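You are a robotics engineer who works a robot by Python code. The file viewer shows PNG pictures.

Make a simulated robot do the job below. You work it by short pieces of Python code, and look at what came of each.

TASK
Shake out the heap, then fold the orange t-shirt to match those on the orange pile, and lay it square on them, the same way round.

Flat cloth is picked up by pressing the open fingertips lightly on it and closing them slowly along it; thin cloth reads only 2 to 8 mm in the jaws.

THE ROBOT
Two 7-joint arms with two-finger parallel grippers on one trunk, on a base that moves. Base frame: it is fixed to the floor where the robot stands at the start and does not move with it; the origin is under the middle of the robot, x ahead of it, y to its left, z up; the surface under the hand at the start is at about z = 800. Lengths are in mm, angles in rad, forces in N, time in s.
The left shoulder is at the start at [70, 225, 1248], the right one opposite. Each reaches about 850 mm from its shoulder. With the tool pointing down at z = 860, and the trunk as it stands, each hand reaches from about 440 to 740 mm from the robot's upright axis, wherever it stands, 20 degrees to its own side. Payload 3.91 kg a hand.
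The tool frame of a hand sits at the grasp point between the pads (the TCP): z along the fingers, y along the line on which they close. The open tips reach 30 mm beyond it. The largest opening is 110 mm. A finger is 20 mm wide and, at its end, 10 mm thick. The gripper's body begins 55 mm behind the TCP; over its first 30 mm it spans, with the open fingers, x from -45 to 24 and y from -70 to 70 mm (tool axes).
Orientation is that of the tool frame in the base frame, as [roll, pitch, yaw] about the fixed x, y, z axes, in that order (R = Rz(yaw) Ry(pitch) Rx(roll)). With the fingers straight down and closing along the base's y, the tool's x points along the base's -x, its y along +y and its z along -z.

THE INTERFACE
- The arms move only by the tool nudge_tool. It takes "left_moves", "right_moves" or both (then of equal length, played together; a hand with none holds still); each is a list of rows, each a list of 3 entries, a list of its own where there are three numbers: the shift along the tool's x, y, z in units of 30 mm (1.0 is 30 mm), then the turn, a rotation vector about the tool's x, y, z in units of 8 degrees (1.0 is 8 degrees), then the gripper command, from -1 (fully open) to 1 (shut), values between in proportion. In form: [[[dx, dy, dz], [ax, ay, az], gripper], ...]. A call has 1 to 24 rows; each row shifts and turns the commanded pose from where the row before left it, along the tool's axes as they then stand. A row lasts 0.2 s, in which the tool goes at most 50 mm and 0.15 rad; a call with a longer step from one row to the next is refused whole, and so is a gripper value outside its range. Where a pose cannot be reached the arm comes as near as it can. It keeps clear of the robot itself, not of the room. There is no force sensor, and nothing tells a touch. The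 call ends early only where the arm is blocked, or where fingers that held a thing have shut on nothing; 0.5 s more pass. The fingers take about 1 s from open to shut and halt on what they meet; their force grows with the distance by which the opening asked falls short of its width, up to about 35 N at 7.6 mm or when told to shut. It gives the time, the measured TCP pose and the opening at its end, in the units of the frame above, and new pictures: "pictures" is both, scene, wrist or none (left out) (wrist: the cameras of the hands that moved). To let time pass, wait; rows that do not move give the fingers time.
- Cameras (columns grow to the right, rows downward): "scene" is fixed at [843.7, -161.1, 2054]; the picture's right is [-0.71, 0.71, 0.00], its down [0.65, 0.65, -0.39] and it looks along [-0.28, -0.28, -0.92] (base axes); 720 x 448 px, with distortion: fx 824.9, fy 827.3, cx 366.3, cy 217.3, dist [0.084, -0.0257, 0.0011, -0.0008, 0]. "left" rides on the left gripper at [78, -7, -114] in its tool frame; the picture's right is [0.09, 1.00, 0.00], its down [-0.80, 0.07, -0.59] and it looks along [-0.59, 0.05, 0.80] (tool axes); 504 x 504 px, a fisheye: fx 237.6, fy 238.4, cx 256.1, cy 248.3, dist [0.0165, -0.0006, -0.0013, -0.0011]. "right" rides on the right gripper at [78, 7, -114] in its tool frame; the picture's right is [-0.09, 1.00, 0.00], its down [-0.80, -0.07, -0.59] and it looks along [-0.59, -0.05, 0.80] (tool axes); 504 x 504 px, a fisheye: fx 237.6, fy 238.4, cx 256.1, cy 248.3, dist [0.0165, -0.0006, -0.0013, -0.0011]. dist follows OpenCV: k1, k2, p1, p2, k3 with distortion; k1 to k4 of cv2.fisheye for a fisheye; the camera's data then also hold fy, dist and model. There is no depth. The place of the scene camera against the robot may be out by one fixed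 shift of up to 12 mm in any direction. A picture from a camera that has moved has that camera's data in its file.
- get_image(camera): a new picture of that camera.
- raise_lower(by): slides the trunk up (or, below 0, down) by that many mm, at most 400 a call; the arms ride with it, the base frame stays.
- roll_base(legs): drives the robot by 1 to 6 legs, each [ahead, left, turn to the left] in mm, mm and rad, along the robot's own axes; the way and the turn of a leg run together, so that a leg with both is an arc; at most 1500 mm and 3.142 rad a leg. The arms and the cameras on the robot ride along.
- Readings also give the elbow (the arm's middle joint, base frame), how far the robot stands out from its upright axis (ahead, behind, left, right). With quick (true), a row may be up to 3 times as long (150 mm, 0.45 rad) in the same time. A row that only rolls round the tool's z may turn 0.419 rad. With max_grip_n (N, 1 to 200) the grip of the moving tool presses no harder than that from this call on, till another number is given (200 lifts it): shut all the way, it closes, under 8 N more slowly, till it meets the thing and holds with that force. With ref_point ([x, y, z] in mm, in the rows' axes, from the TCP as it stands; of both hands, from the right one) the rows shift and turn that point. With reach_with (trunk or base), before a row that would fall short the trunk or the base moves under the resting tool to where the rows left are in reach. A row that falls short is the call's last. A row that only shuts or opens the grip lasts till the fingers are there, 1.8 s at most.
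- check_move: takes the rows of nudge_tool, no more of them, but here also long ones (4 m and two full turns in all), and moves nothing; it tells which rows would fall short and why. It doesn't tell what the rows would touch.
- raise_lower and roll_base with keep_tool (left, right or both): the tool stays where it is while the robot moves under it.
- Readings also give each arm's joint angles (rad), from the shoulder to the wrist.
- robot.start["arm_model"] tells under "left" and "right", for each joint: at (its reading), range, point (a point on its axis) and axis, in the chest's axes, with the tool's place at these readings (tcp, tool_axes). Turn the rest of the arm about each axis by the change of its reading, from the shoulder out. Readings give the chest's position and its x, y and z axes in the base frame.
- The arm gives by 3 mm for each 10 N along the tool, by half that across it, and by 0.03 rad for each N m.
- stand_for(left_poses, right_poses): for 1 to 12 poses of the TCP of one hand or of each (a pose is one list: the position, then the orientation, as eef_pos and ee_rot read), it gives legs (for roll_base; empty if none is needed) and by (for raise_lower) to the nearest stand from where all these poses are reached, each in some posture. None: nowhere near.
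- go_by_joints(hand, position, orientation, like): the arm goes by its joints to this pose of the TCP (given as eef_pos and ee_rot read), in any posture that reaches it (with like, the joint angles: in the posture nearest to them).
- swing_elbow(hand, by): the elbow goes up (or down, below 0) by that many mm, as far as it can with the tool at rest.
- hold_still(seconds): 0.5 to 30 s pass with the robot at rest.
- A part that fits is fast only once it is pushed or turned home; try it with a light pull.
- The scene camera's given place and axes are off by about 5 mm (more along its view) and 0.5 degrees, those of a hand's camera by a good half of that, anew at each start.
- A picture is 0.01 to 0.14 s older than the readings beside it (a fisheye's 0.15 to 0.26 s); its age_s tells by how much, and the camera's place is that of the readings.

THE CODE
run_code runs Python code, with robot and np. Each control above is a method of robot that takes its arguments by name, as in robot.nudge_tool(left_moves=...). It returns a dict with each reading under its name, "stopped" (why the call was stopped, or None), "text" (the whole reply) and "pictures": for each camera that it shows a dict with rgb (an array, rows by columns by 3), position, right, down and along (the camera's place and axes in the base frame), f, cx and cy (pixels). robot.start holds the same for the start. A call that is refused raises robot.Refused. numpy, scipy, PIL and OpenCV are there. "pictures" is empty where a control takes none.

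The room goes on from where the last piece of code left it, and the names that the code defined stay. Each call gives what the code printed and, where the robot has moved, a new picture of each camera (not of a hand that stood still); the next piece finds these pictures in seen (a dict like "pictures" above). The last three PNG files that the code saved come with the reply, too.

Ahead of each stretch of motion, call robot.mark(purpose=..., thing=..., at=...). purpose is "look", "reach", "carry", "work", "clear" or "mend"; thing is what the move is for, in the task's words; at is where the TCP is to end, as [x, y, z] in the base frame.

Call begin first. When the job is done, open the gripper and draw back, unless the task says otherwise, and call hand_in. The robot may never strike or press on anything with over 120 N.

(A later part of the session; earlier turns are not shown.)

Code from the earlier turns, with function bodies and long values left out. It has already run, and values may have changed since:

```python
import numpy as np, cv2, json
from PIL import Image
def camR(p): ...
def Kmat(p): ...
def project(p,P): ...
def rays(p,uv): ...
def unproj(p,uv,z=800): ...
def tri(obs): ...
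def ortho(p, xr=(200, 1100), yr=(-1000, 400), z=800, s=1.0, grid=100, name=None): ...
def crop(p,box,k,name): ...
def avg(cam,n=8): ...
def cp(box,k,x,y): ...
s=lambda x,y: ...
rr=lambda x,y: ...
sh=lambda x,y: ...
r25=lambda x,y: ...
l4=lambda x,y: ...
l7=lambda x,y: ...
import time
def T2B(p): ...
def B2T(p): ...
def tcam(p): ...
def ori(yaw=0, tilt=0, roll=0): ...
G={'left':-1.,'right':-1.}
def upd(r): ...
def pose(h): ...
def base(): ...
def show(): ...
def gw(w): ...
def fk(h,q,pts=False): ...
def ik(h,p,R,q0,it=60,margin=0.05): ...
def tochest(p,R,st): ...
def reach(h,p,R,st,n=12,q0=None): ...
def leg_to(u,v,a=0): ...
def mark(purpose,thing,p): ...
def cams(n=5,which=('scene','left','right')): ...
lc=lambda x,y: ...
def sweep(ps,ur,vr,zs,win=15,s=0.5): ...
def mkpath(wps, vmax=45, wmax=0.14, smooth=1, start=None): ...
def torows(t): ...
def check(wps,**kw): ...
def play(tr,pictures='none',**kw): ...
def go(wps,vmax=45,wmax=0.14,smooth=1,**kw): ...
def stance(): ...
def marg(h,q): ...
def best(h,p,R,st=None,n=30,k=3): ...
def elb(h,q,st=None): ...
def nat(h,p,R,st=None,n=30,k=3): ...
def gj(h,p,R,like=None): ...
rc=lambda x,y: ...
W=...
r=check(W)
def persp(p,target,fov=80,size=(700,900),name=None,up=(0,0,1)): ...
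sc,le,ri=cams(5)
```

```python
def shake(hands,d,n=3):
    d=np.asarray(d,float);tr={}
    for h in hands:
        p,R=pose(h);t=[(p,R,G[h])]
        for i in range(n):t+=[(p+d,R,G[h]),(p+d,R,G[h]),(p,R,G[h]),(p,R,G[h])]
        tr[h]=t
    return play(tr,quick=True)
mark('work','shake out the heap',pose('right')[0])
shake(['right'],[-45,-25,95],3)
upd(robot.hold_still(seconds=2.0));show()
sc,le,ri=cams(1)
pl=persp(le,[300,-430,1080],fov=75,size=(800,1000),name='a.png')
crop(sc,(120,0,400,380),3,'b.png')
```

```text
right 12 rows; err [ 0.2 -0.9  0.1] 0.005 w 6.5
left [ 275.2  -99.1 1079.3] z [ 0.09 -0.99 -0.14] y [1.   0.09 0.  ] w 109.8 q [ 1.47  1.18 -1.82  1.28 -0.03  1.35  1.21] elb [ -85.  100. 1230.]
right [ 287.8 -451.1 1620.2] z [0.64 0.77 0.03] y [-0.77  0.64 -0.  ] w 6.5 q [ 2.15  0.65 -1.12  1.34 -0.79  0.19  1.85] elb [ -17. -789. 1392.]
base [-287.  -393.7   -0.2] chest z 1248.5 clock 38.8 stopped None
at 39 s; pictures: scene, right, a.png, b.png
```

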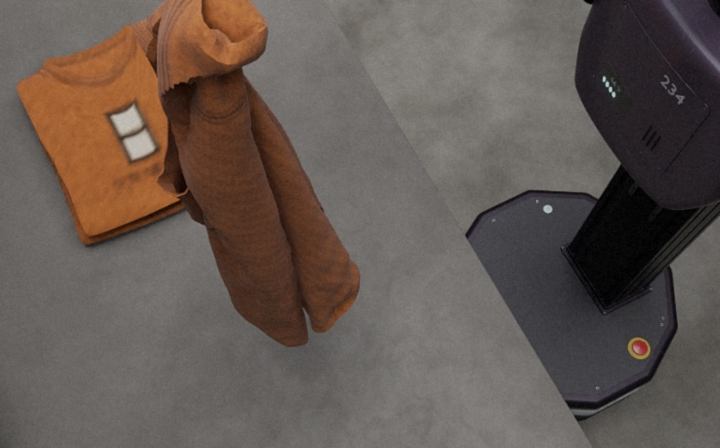

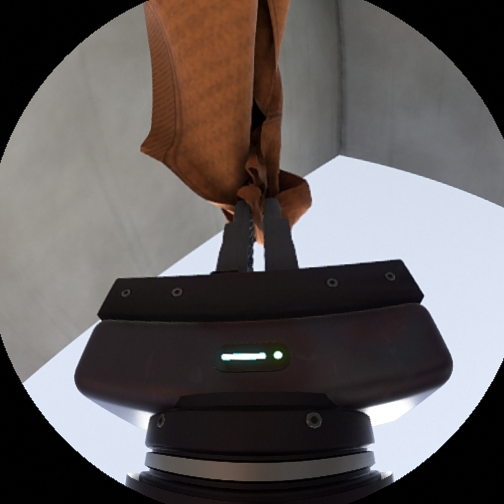

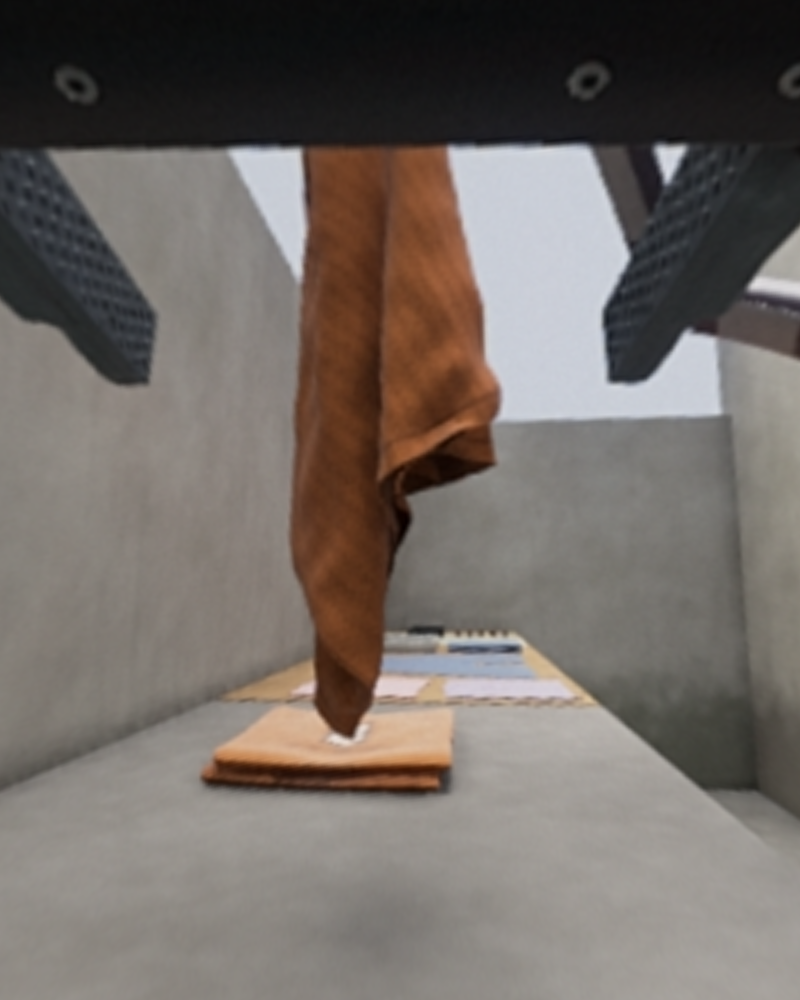

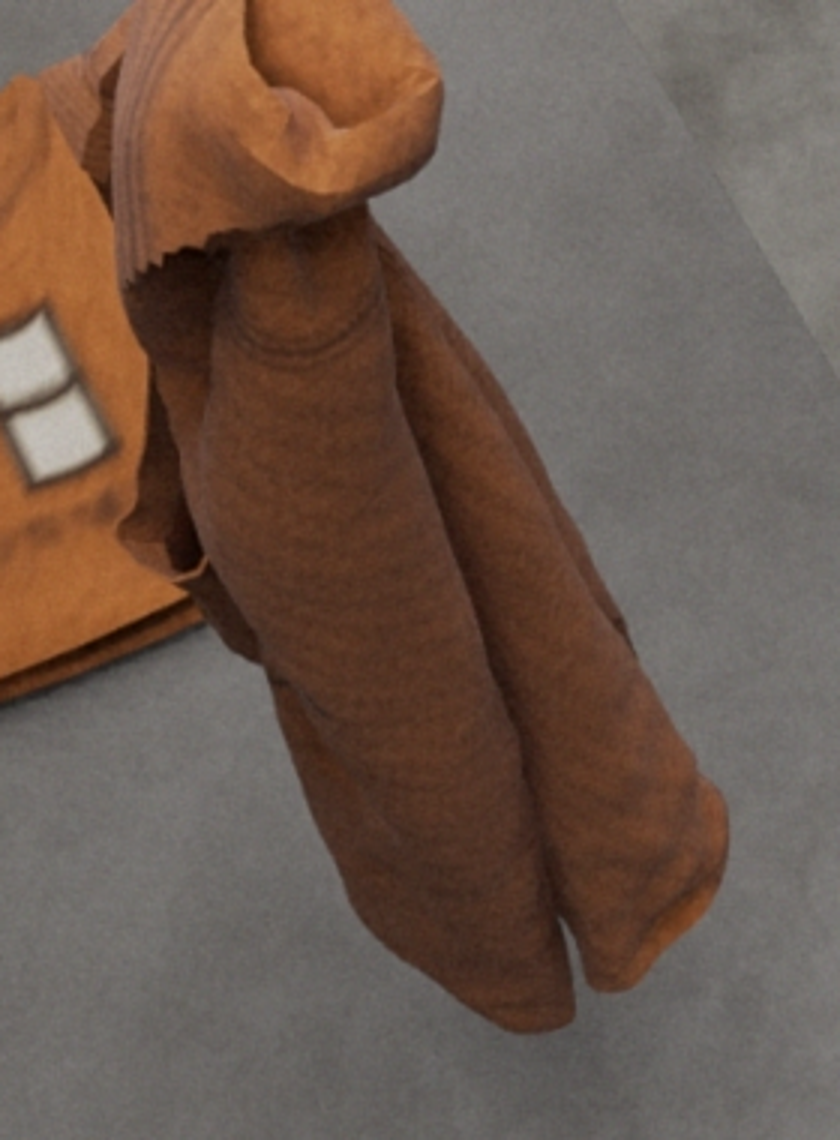

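```python
time.sleep(2);robot.get_image(camera='scene');time.sleep(2);robot.get_image(camera='scene');time.sleep(2)
sc,le,ri=cams(6)
pl=persp(le,[300,-430,1060],fov=60,size=(800,1000),name='a.png')
def gam(p,g=0.7):
    q=dict(p);q['rgb']=(255*(p['rgb']/255.)**g).astype(np.uint8);return q
crop(gam(sc),(120,0,400,380),3,'b.png')
crop(gam(ri),(100,0,350,260),4,'c.png')
```

```text
at 40 s; pictures: a.png, b.png, c.png
```

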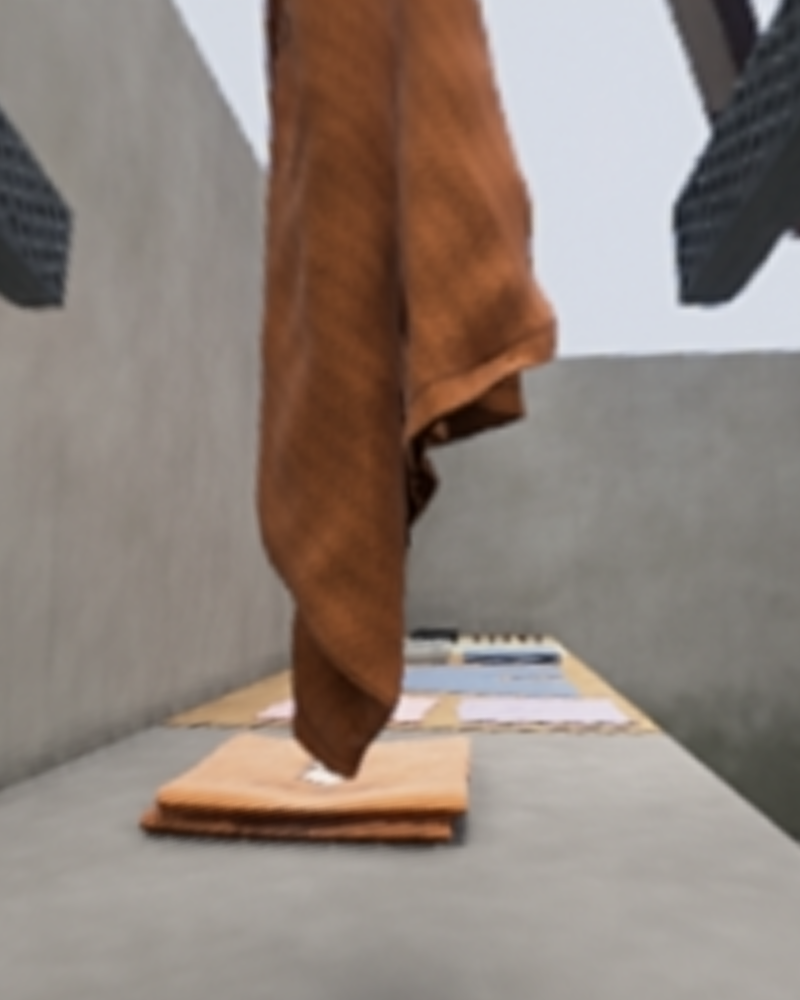

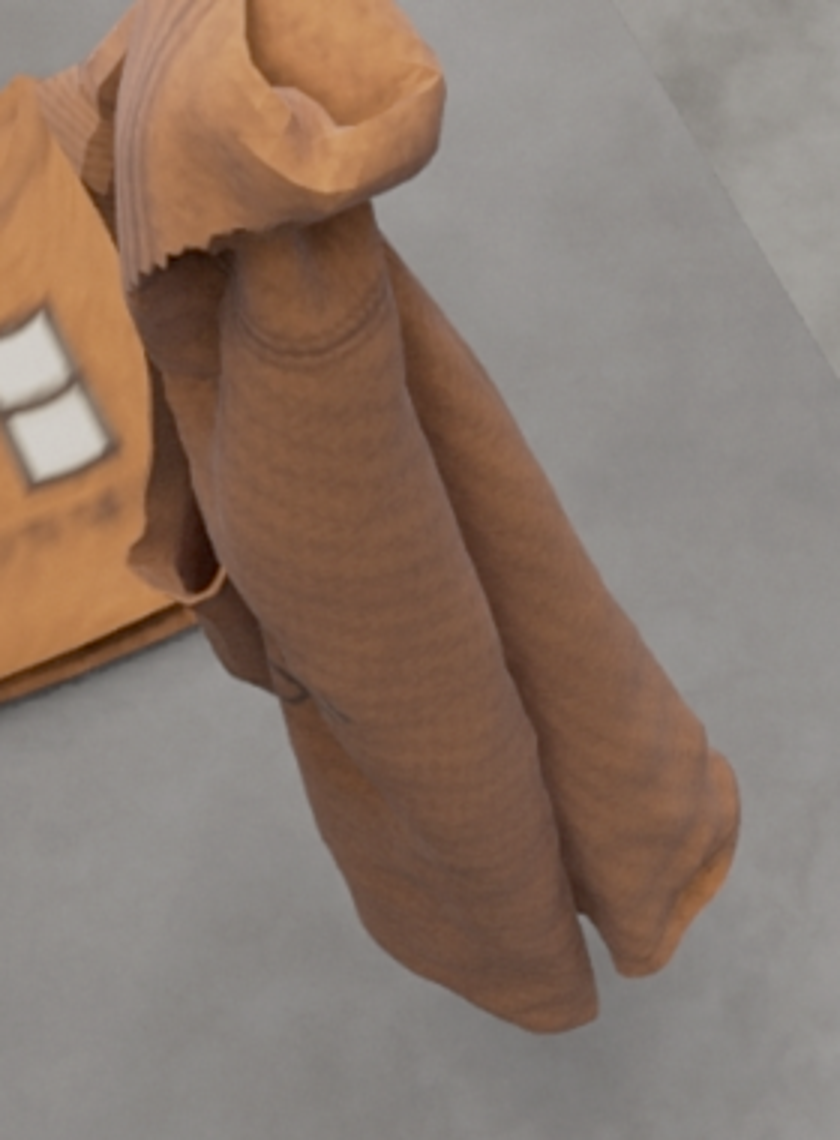

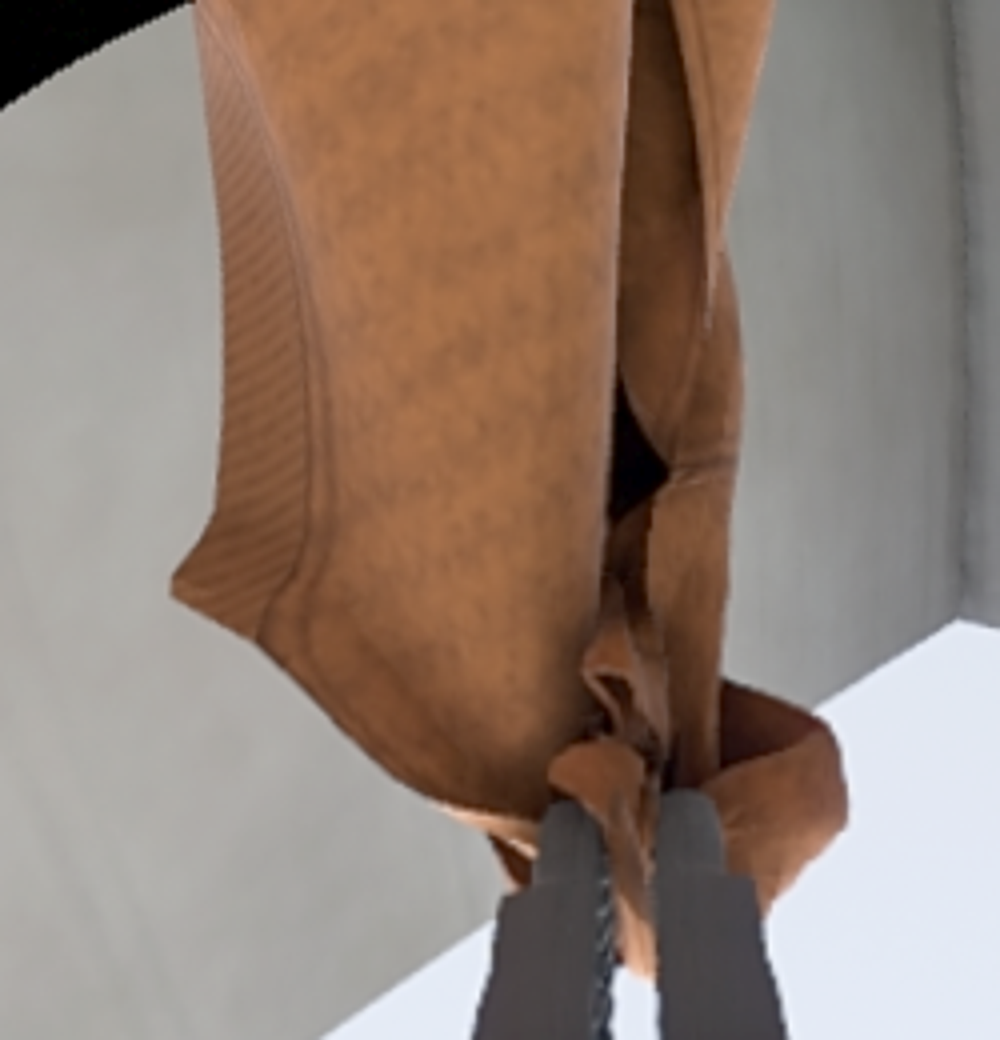

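```python
def epi(pa,uvs,pb,box,k,name,ds=range(250,560,20),g=0.7):
    im=np.array(Image.fromarray(gam(pb,g)['rgb']).crop(box).resize((int((box[2]-box[0])*k),int((box[3]-box[1])*k)),Image.BICUBIC))
    cols=[(255,0,0),(0,255,0),(0,128,255),(255,255,0),(255,0,255),(0,255,255)]
    for j,uv in enumerate(uvs):
        d=rays(pa,uv)[0]
        for t in ds:
            X=pa['position']+d*t;q=(project(pb,X)[0]-box[:2]+.5)*k-.5
            cv2.circle(im,(int(q[0]),int(q[1])),2,cols[j%6],-1)
            if t%60==10:cv2.putText(im,str(t),(int(q[0])+4,int(q[1])),0,0.4,cols[j%6],1)
    Image.fromarray(im).save(name)
uvs=[(355,778),(400,700),(553,340),(522,415),(262,520),(435,485)]
epi(pl,uvs,sc,(120,100,400,400),3.5,'a.png')
for uv in uvs:
    d=rays(pl,uv)[0];print(uv,[ (t,(pl['position']+d*t).round().tolist()) for t in (370,430,490)])
```

```text
(355, 778) [(370, [309.0, -334.0, 938.0]), (430, [318.0, -392.0, 925.0]), (490, [326.0, -450.0, 912.0])]
(400, 700) [(370, [292.0, -341.0, 968.0]), (430, [297.0, -400.0, 960.0]), (490, [303.0, -460.0, 952.0])]
(553, 340) [(370, [227.0, -331.0, 1117.0]), (430, [222.0, -388.0, 1133.0]), (490, [217.0, -446.0, 1149.0])]
(522, 415) [(370, [240.0, -339.0, 1087.0]), (430, [237.0, -398.0, 1098.0]), (490, [234.0, -456.0, 1110.0])]
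(262, 520) [(370, [350.0, -333.0, 1043.0]), (430, [364.0, -391.0, 1047.0]), (490, [379.0, -449.0, 1051.0])]
(435, 485) [(370, [277.0, -343.0, 1058.0]), (430, [280.0, -403.0, 1065.0]), (490, [283.0, -462.0, 1071.0])]
at 40 s; pictures: a.png
```

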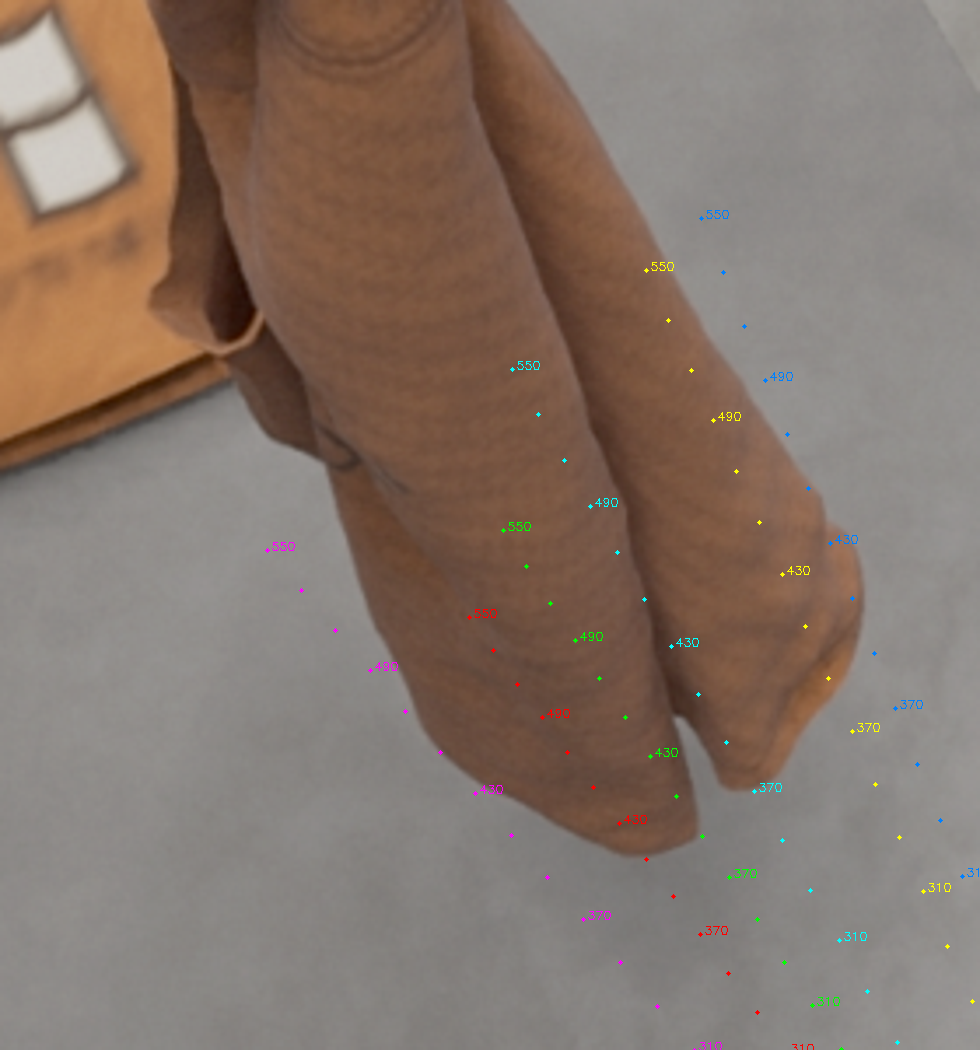

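```python
W=[dict(left=([305,-285,965],ori(-88,75),80))]
r=check(W)
pl_a=pl
if 'fall short' not in r['text']:
    mark('reach','hem corner of the t-shirt',[318,-410,945])
    go(W);show()
    sc,le,ri=cams(5)
    pl=persp(gam(le),[315,-420,980],fov=70,size=(900,1000),name='a.png')
```

```text
2 rows: every row is in reach
left 5 rows; err [ 0.1 -1.5  0.6] 0.003 w 79.8
left [ 305.1 -286.5  965.6] z [ 0.03 -0.97 -0.26] y [ 1.    0.03 -0.  ] w 79.8 q [ 1.34  0.77 -1.89  1.22  0.01  1.    1.14] elb [   5.   25. 1191.]
right [ 288.4 -453.2 1620.5] z [0.64 0.77 0.03] y [-0.77  0.64 -0.  ] w 6.5 q [ 2.15  0.66 -1.12  1.35 -0.79  0.19  1.85] elb [ -18. -789. 1392.]
base [-287.  -393.7   -0.2] chest z 1249.4 clock 41.9 stopped None
at 43 s; pictures: scene, left, a.png
```

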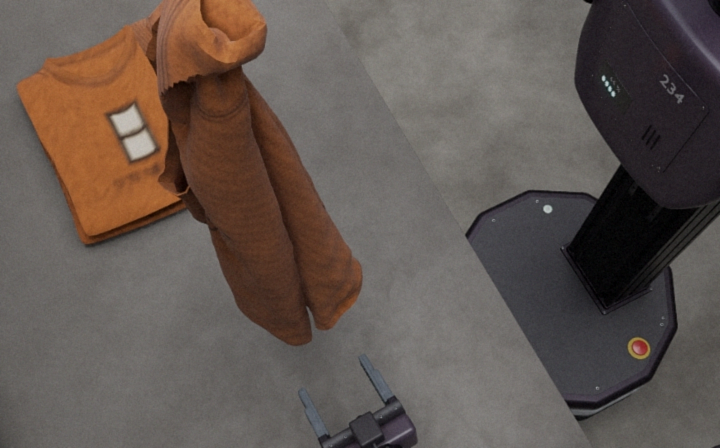

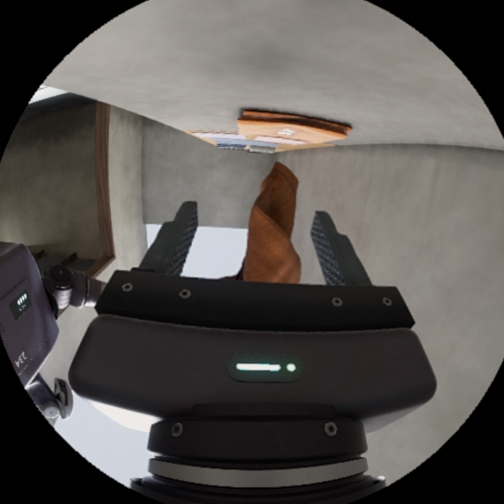

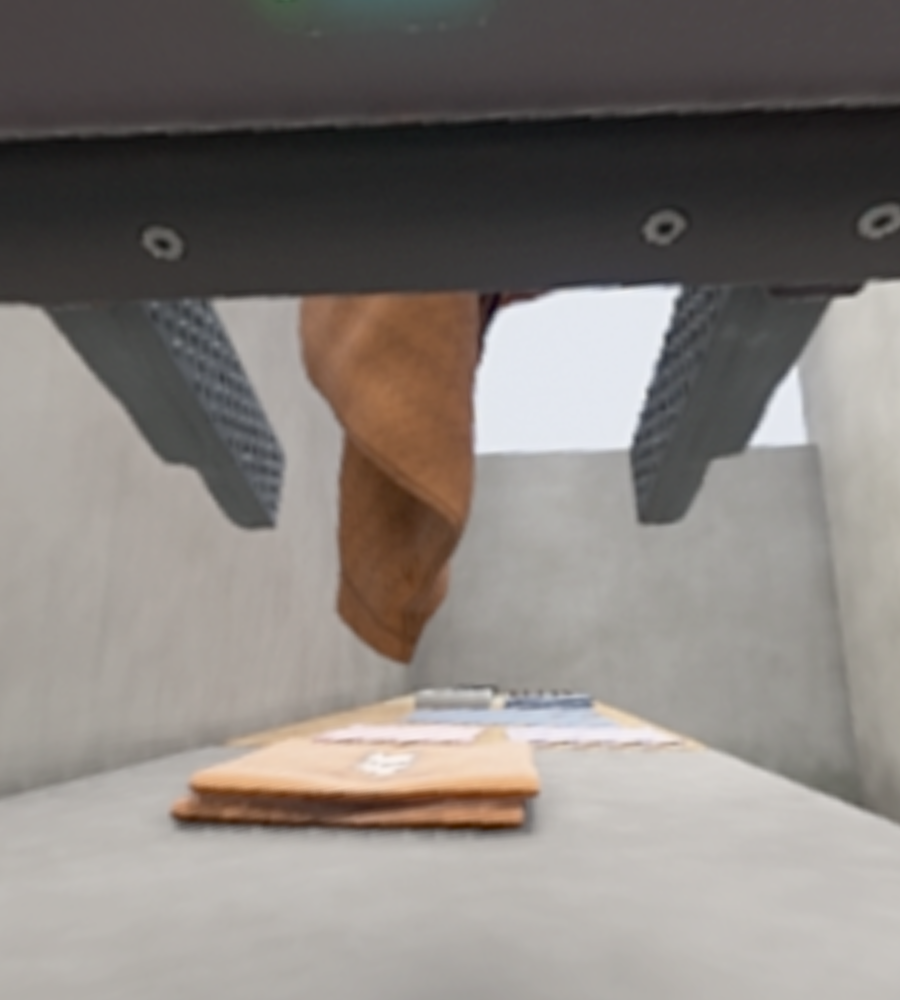

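```python
print('tip',tri([(pl_a,(355,778)),(pl,(408,662))]))
print('bend',tri([(pl_a,(400,700)),(pl,(463,525))]))
print('left',tri([(pl_a,(294,738)),(pl,(337,610))]))
print('bulge',tri([(pl_a,(260,520)),(pl,(303,360))]))
le=cams(10,('left',))[0]
pz=persp(gam(le,0.6),[325,-440,950],fov=30,size=(900,1000),name='a.png')
```

```text
tip (array([ 325.44, -415.16,  919.48]), [4.2, 4.2])
bend (array([ 301.87, -384.62,  962.61]), [6.1, 6.1])
left (array([ 354.16, -414.77,  938.33]), [1.9, 1.9])
bulge (array([ 380.74, -444.22, 1050.76]), [1.7, 1.7])
at 43 s; pictures: a.png
```

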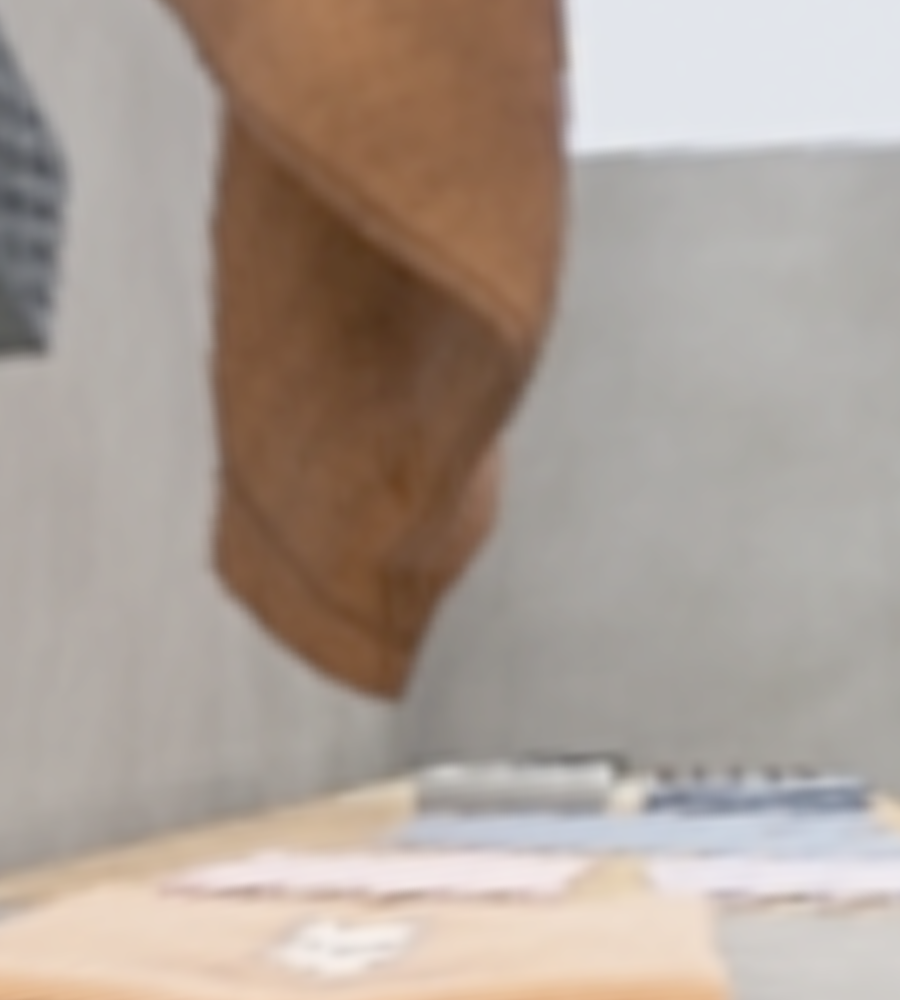

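```python
mark('reach','hem corner of the t-shirt',[328,-420,940])
go([dict(left=([326,-360,945],ori(-90,80),90)),dict(left=([328,-420,940],ori(-90,80),90),v=30)])
le=cams(2,('left',))[0]
crop(gam(le),(130,100,400,300),4,'a.png')
```

```text
left 5 rows; err [-0.4  0.5 -1. ] 0.005 w 90.1
at 45 s; pictures: scene, left, a.png
```

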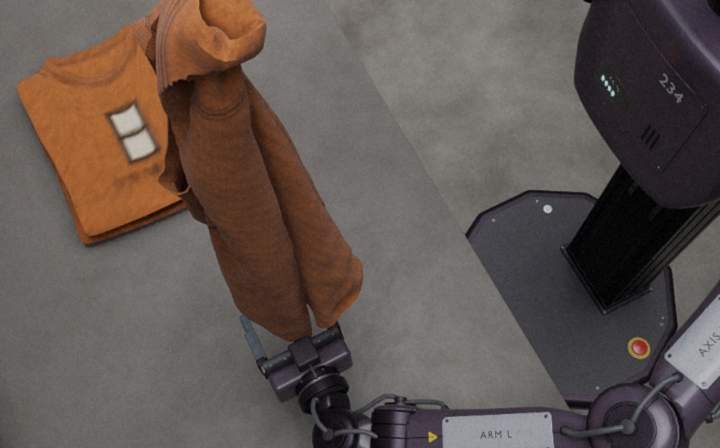

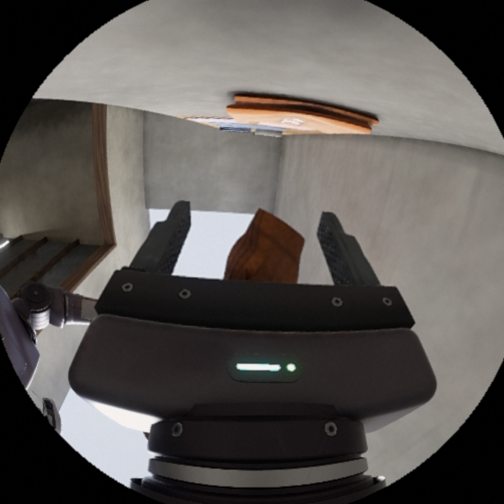

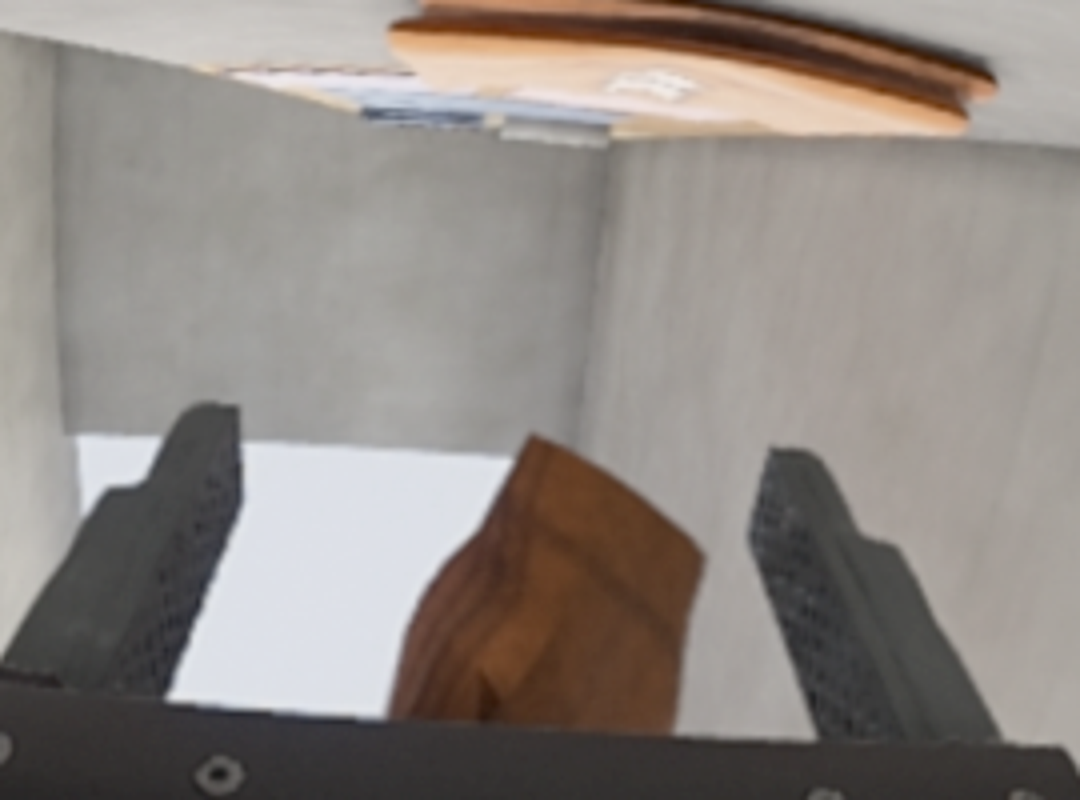

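```python
c4=lambda x,y:cp((130,100),4,x,y)
X,e=tri([(pz,(402,700)),(le,c4(533,435))]);print(X,e)
X2,e=tri([(pz,(213,568)),(le,c4(705,557))]);print(X2,e)
p,R=pose('left');print(R.T@(X-p),R.T@(X2-p))
```

```text
[ 330.44 -422.21  919.3 ] [0.4, 0.4]
[ 360.09 -428.67  938.84] [0.6, 0.6]
[18.93  2.88  6.08] [-1.48 32.49  9.17]
at 45 s; pictures: none, as the robot has not moved
```

```python
go([dict(left=([329,-421,943],None,0))])
W=[dict(left=([320,-270,1200],ori(-80,85,70)),right=([280,-600,1560],ori(58,90))),
   dict(left=([305,-260,1480],ori(-65,88,140)),right=([260,-720,1400],ori(68,88))),
   dict(left=([290,-320,1690],ori(-50,92,180)),right=([245,-720,1290],ori(75,85)))]
check(W);show()
```

```text
left 1 rows; err [ 0.8 -0.6  0. ] 0.002 w 3.4
13 rows: every row is in reach
left [ 329.8 -421.6  943. ] z [ 0.   -0.98 -0.18] y [ 1.  0. -0.] w 3.4 q [ 1.19  0.4  -1.75  0.93  0.02  0.96  1.14] elb [  46.  -73. 1141.]
right [ 287.8 -453.3 1620.1] z [0.64 0.77 0.04] y [-0.77  0.64 -0.  ] w 6.5 q [ 2.15  0.66 -1.12  1.35 -0.79  0.19  1.85] elb [ -18. -789. 1392.]
base [-287.  -393.7   -0.2] chest z 1249.3 clock 48.3 stopped None
at 48 s; pictures: scene, left
```

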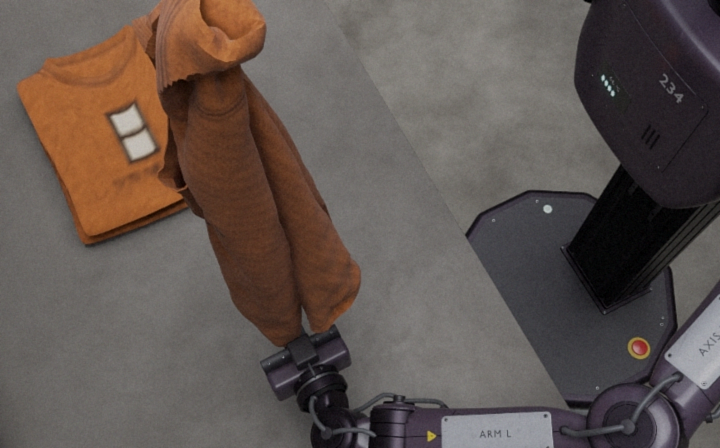

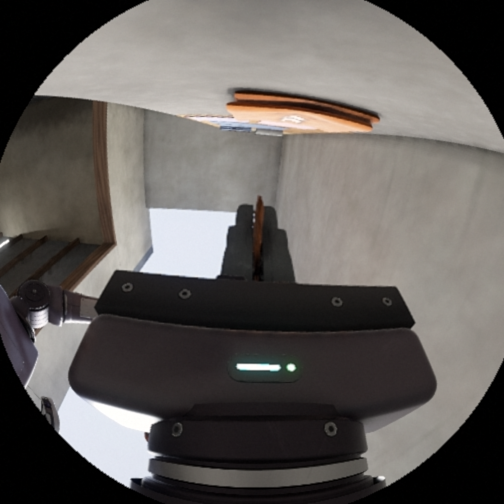

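```python
mark('work','shake out the heap',[290,-320,1690])
W=[dict(left=([320,-270,1200],ori(-80,85,70)),right=([280,-600,1560],ori(58,90))),
   dict(left=([305,-260,1480],ori(-65,88,140)),right=([260,-660,1380],ori(68,80))),
   dict(left=([290,-320,1690],ori(-50,92,180)),right=([250,-600,1240],ori(75,68)))]
go(W,wmax=0.145)
show()
```

```text
left 24 rows; err [-2.4  0.9  0.2] 0.005 w 3.4
right 24 rows; err [-1.5  2.4 -0.1] 0.005 w 6.5
left [ 287.6 -319.1 1690.2] z [ 0.65 -0.76  0.04] y [-0.76 -0.65 -0.  ] w 3.4 q [ 2.74  0.56 -2.08  1.15 -0.14  0.57 -0.71] elb [-104.  -26. 1487.]
right [ 248.5 -597.6 1239.9] z [ 0.24  0.89 -0.38] y [-0.97  0.26  0.  ] w 6.5 q [ 1.63  1.26 -1.31  1.73 -0.81  0.81  1.25] elb [-112. -900. 1260.]
base [-287.  -393.7   -0.2] chest z 1248.1 clock 54.9 stopped None
at 55 s; pictures: scene, right, left
```

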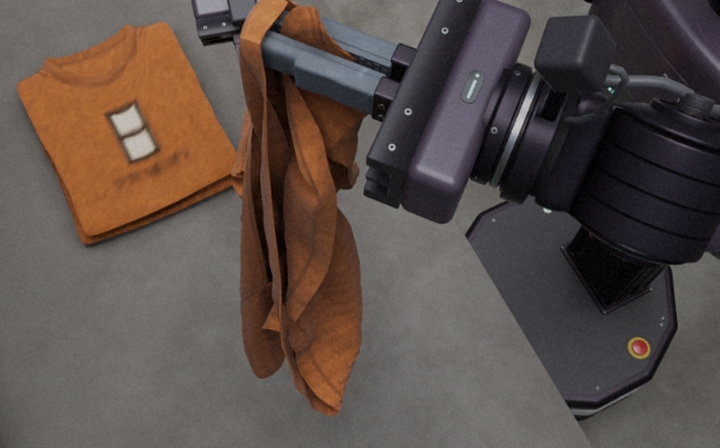

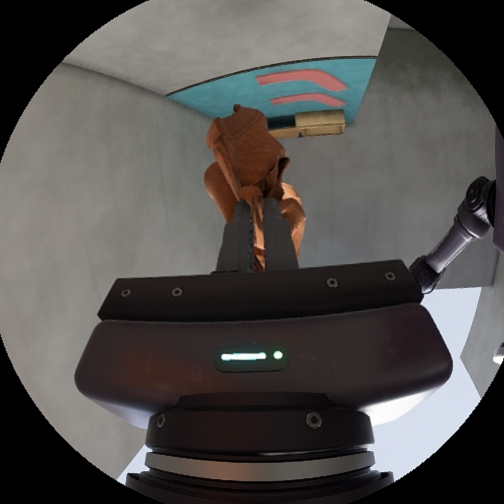

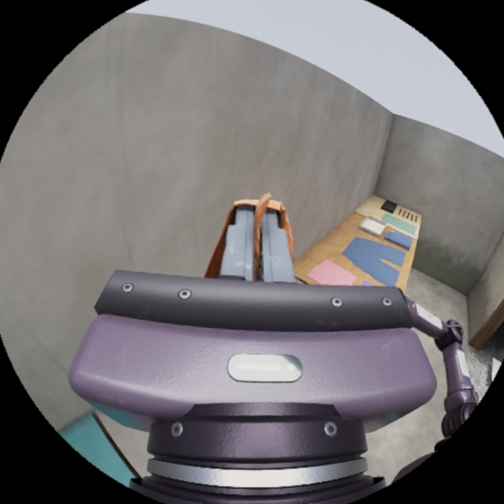

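```python
W=[dict(right=([250,-600,1240],None,90)),dict(right=([240,-650,1250],ori(75,72),90)),dict(right=([255,-690,1260],ori(80,88),90))]
check(W)
mark('clear','shoulder of the t-shirt',[255,-690,1260])
go(W,smooth=0)
upd(robot.hold_still(seconds=2.0));show()
def settle(n=3):
    for i in range(n): time.sleep(2);robot.get_image(camera='scene')
settle()
sc,le,ri=cams(5)
pr=persp(gam(ri),[300,-330,1230],fov=85,size=(800,1100),name='a.png')
crop(gam(sc),(180,0,460,448),2.5,'b.png')
```

```text
3 rows: every row is in reach
right 6 rows; err [-0.7 -0.   0. ] 0.003 w 90.4
left [ 287.7 -319.7 1690.1] z [ 0.64 -0.76  0.04] y [-0.76 -0.64 -0.  ] w 3.4 q [ 2.73  0.56 -2.08  1.15 -0.14  0.57 -0.71] elb [-104.  -26. 1487.]
right [ 255.7 -690.5 1259.7] z [ 0.17  0.98 -0.04] y [-0.99  0.17  0.  ] w 90.4 q [ 1.37  1.33 -1.18  1.49 -0.48  1.23  1.27] elb [-133. -907. 1238.]
base [-287.  -393.7   -0.2] chest z 1248.1 clock 61.2 stopped None
at 65 s; pictures: scene, right, a.png, b.png
```

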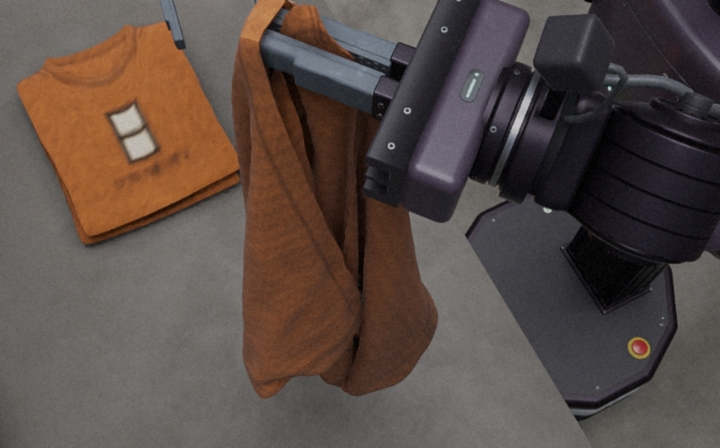

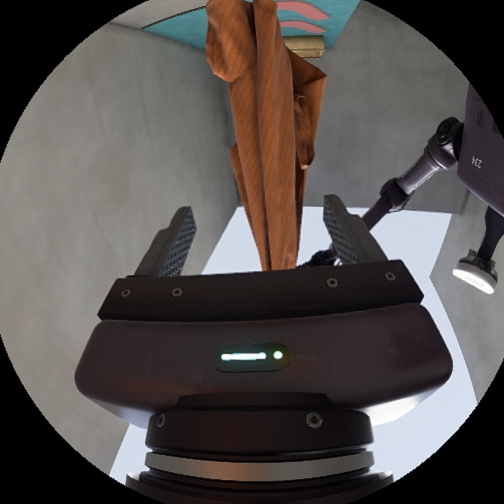

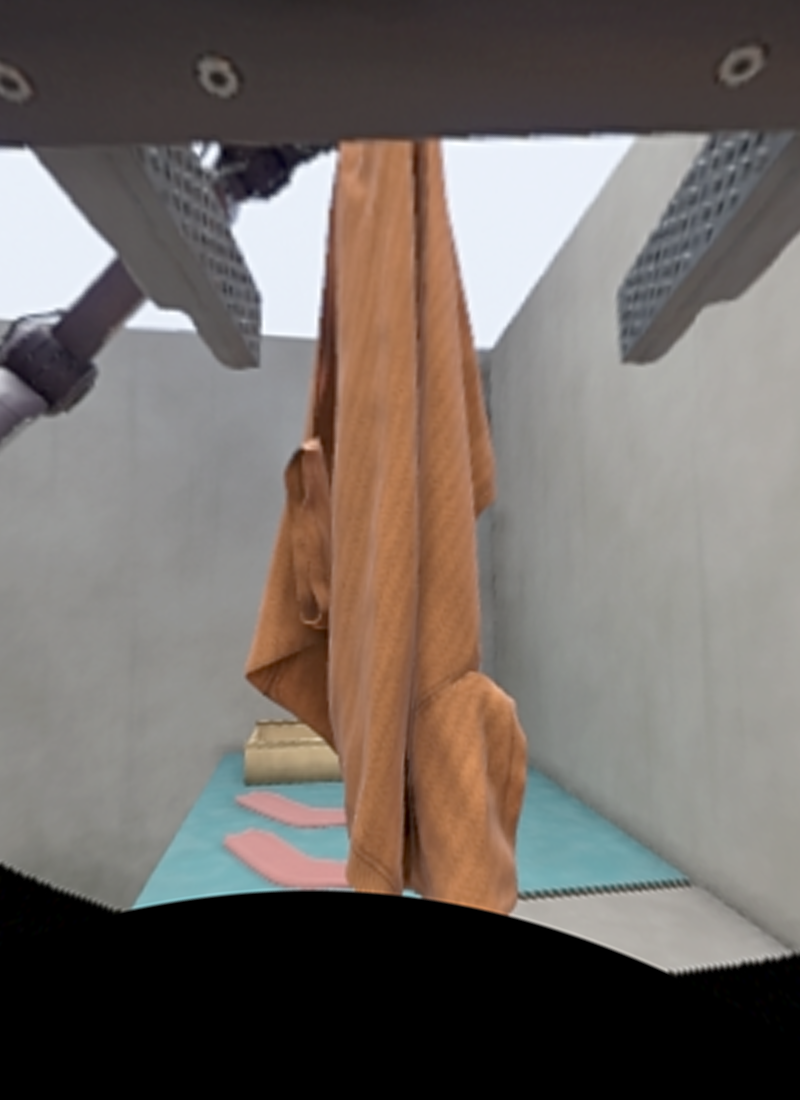

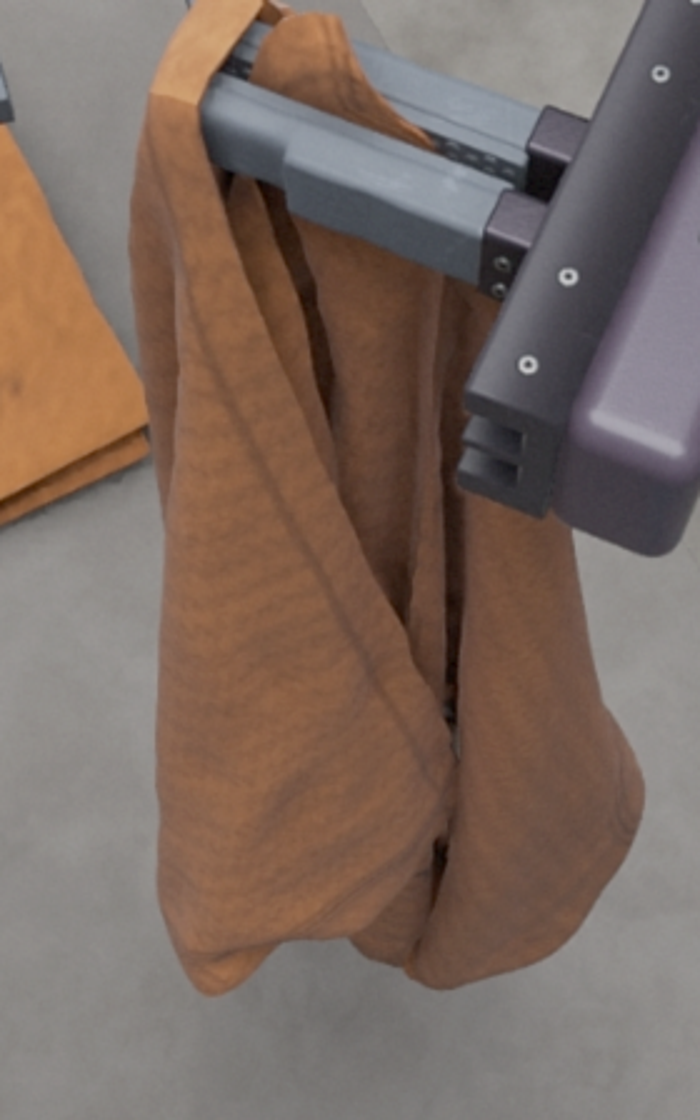

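```python
uvs=[(248,675),(310,440),(315,625),(494,505),(335,755),(525,750)]
epi(pr,uvs,sc,(200,150,460,430),4,'a.png',ds=range(370,620,20))
for uv in uvs:
    d=rays(pr,uv)[0];print(uv,[ (t,(pr['position']+d*t).round().tolist()) for t in (430,490,550)])
ri=cams(12,('right',))[0]
pr2=persp(gam(ri),[280,-330,1130],fov=50,size=(800,1100),name='b.png')
```

```text
(248, 675) [(430, [188.0, -378.0, 1139.0]), (490, [182.0, -319.0, 1132.0]), (550, [177.0, -259.0, 1126.0])]
(310, 440) [(430, [228.0, -389.0, 1301.0]), (490, [227.0, -332.0, 1317.0]), (550, [227.0, -274.0, 1333.0])]
(315, 625) [(430, [233.0, -374.0, 1172.0]), (490, [233.0, -314.0, 1170.0]), (550, [234.0, -254.0, 1168.0])]
(494, 505) [(430, [357.0, -399.0, 1256.0]), (490, [375.0, -343.0, 1266.0]), (550, [392.0, -286.0, 1276.0])]
(335, 755) [(430, [247.0, -386.0, 1085.0]), (490, [250.0, -327.0, 1071.0]), (550, [252.0, -269.0, 1057.0])]
(525, 750) [(430, [372.0, -409.0, 1090.0]), (490, [392.0, -354.0, 1076.0]), (550, [412.0, -299.0, 1063.0])]
at 65 s; pictures: a.png, b.png
```

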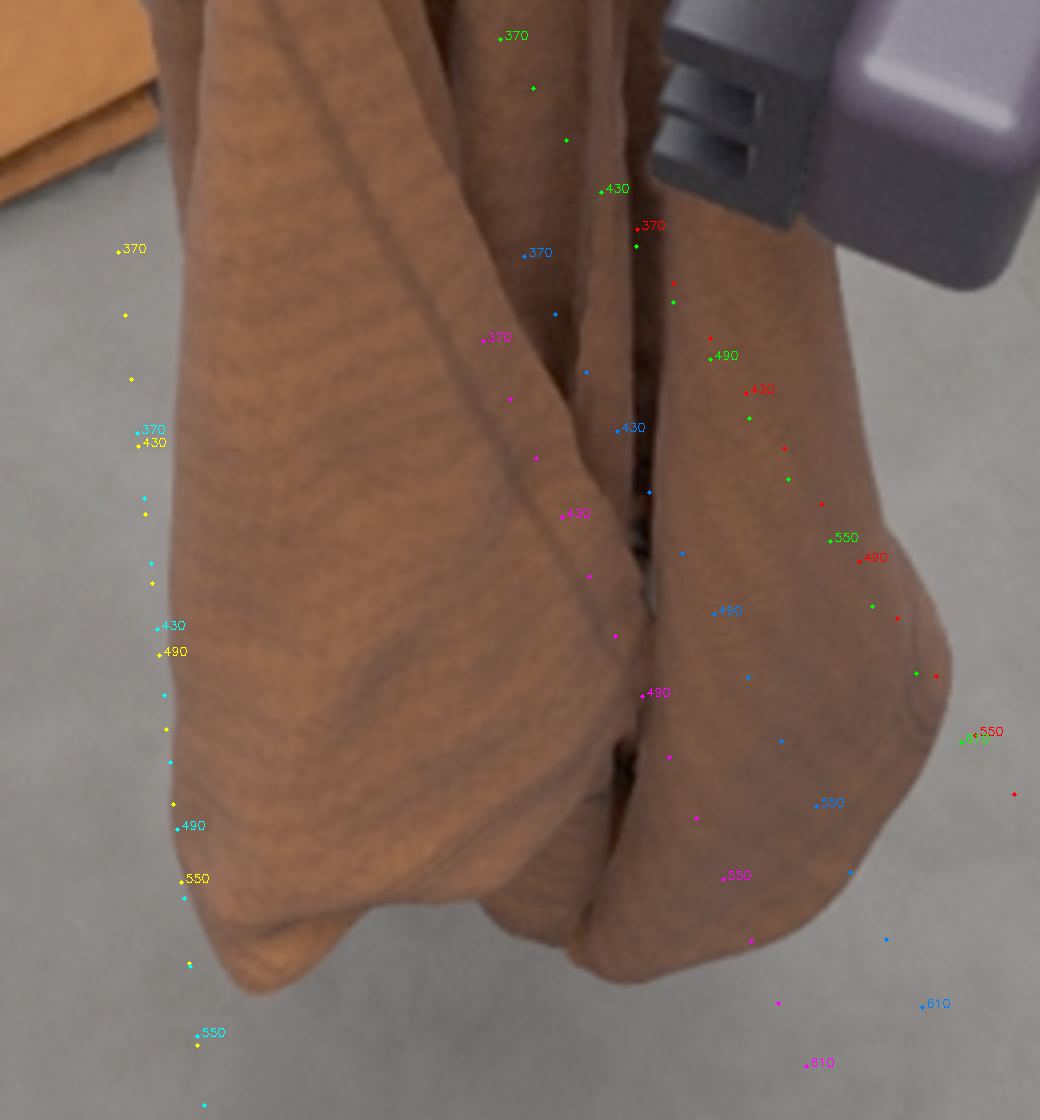

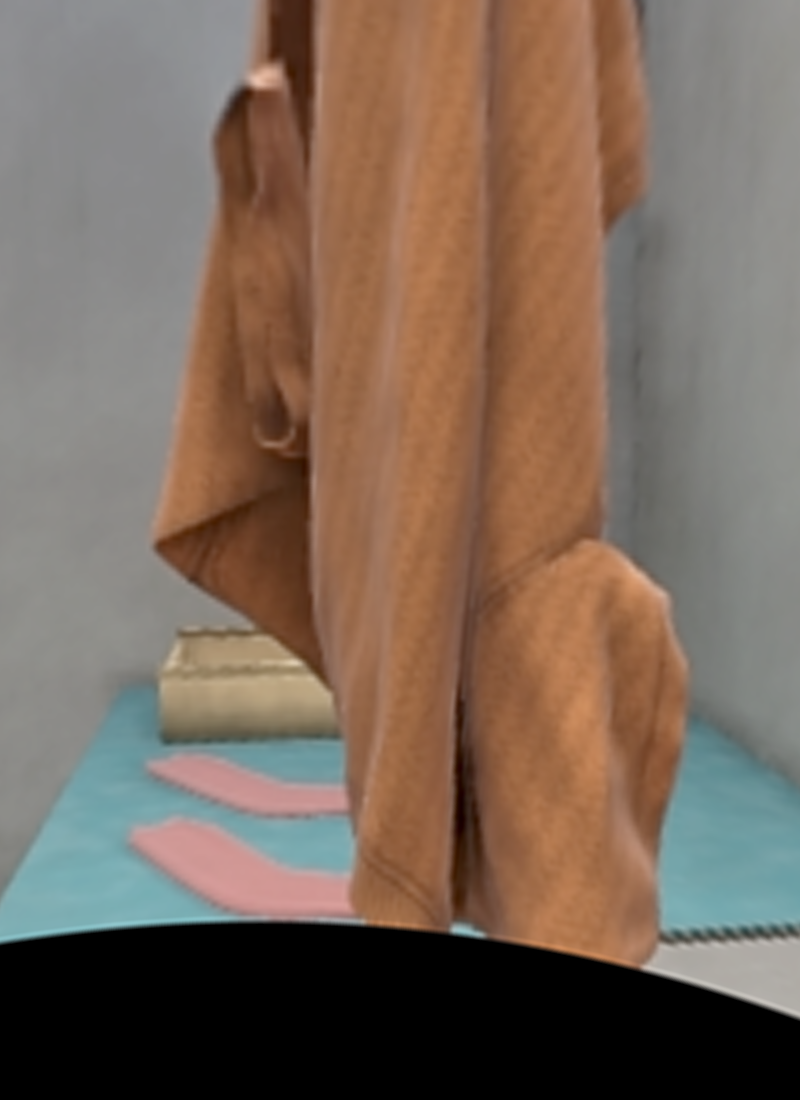

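```python
sc=cams(20,('scene',))[0]
def enh(p,box,k,name,clip=3):
    im=np.array(Image.fromarray(p['rgb']).crop(box).resize((int((box[2]-box[0])*k),int((box[3]-box[1])*k)),Image.LANCZOS))
    lab=cv2.cvtColor(im,cv2.COLOR_RGB2LAB);lab[...,0]=cv2.createCLAHE(clip,(4,4)).apply(lab[...,0])
    Image.fromarray(cv2.cvtColor(lab,cv2.COLOR_LAB2RGB)).save(name)
enh(sc,(225,230,450,415),5.5,'a.png',5)
enh(sc,(220,0,440,230),5,'b.png',4)
```

```text
at 65 s; pictures: a.png, b.png
```

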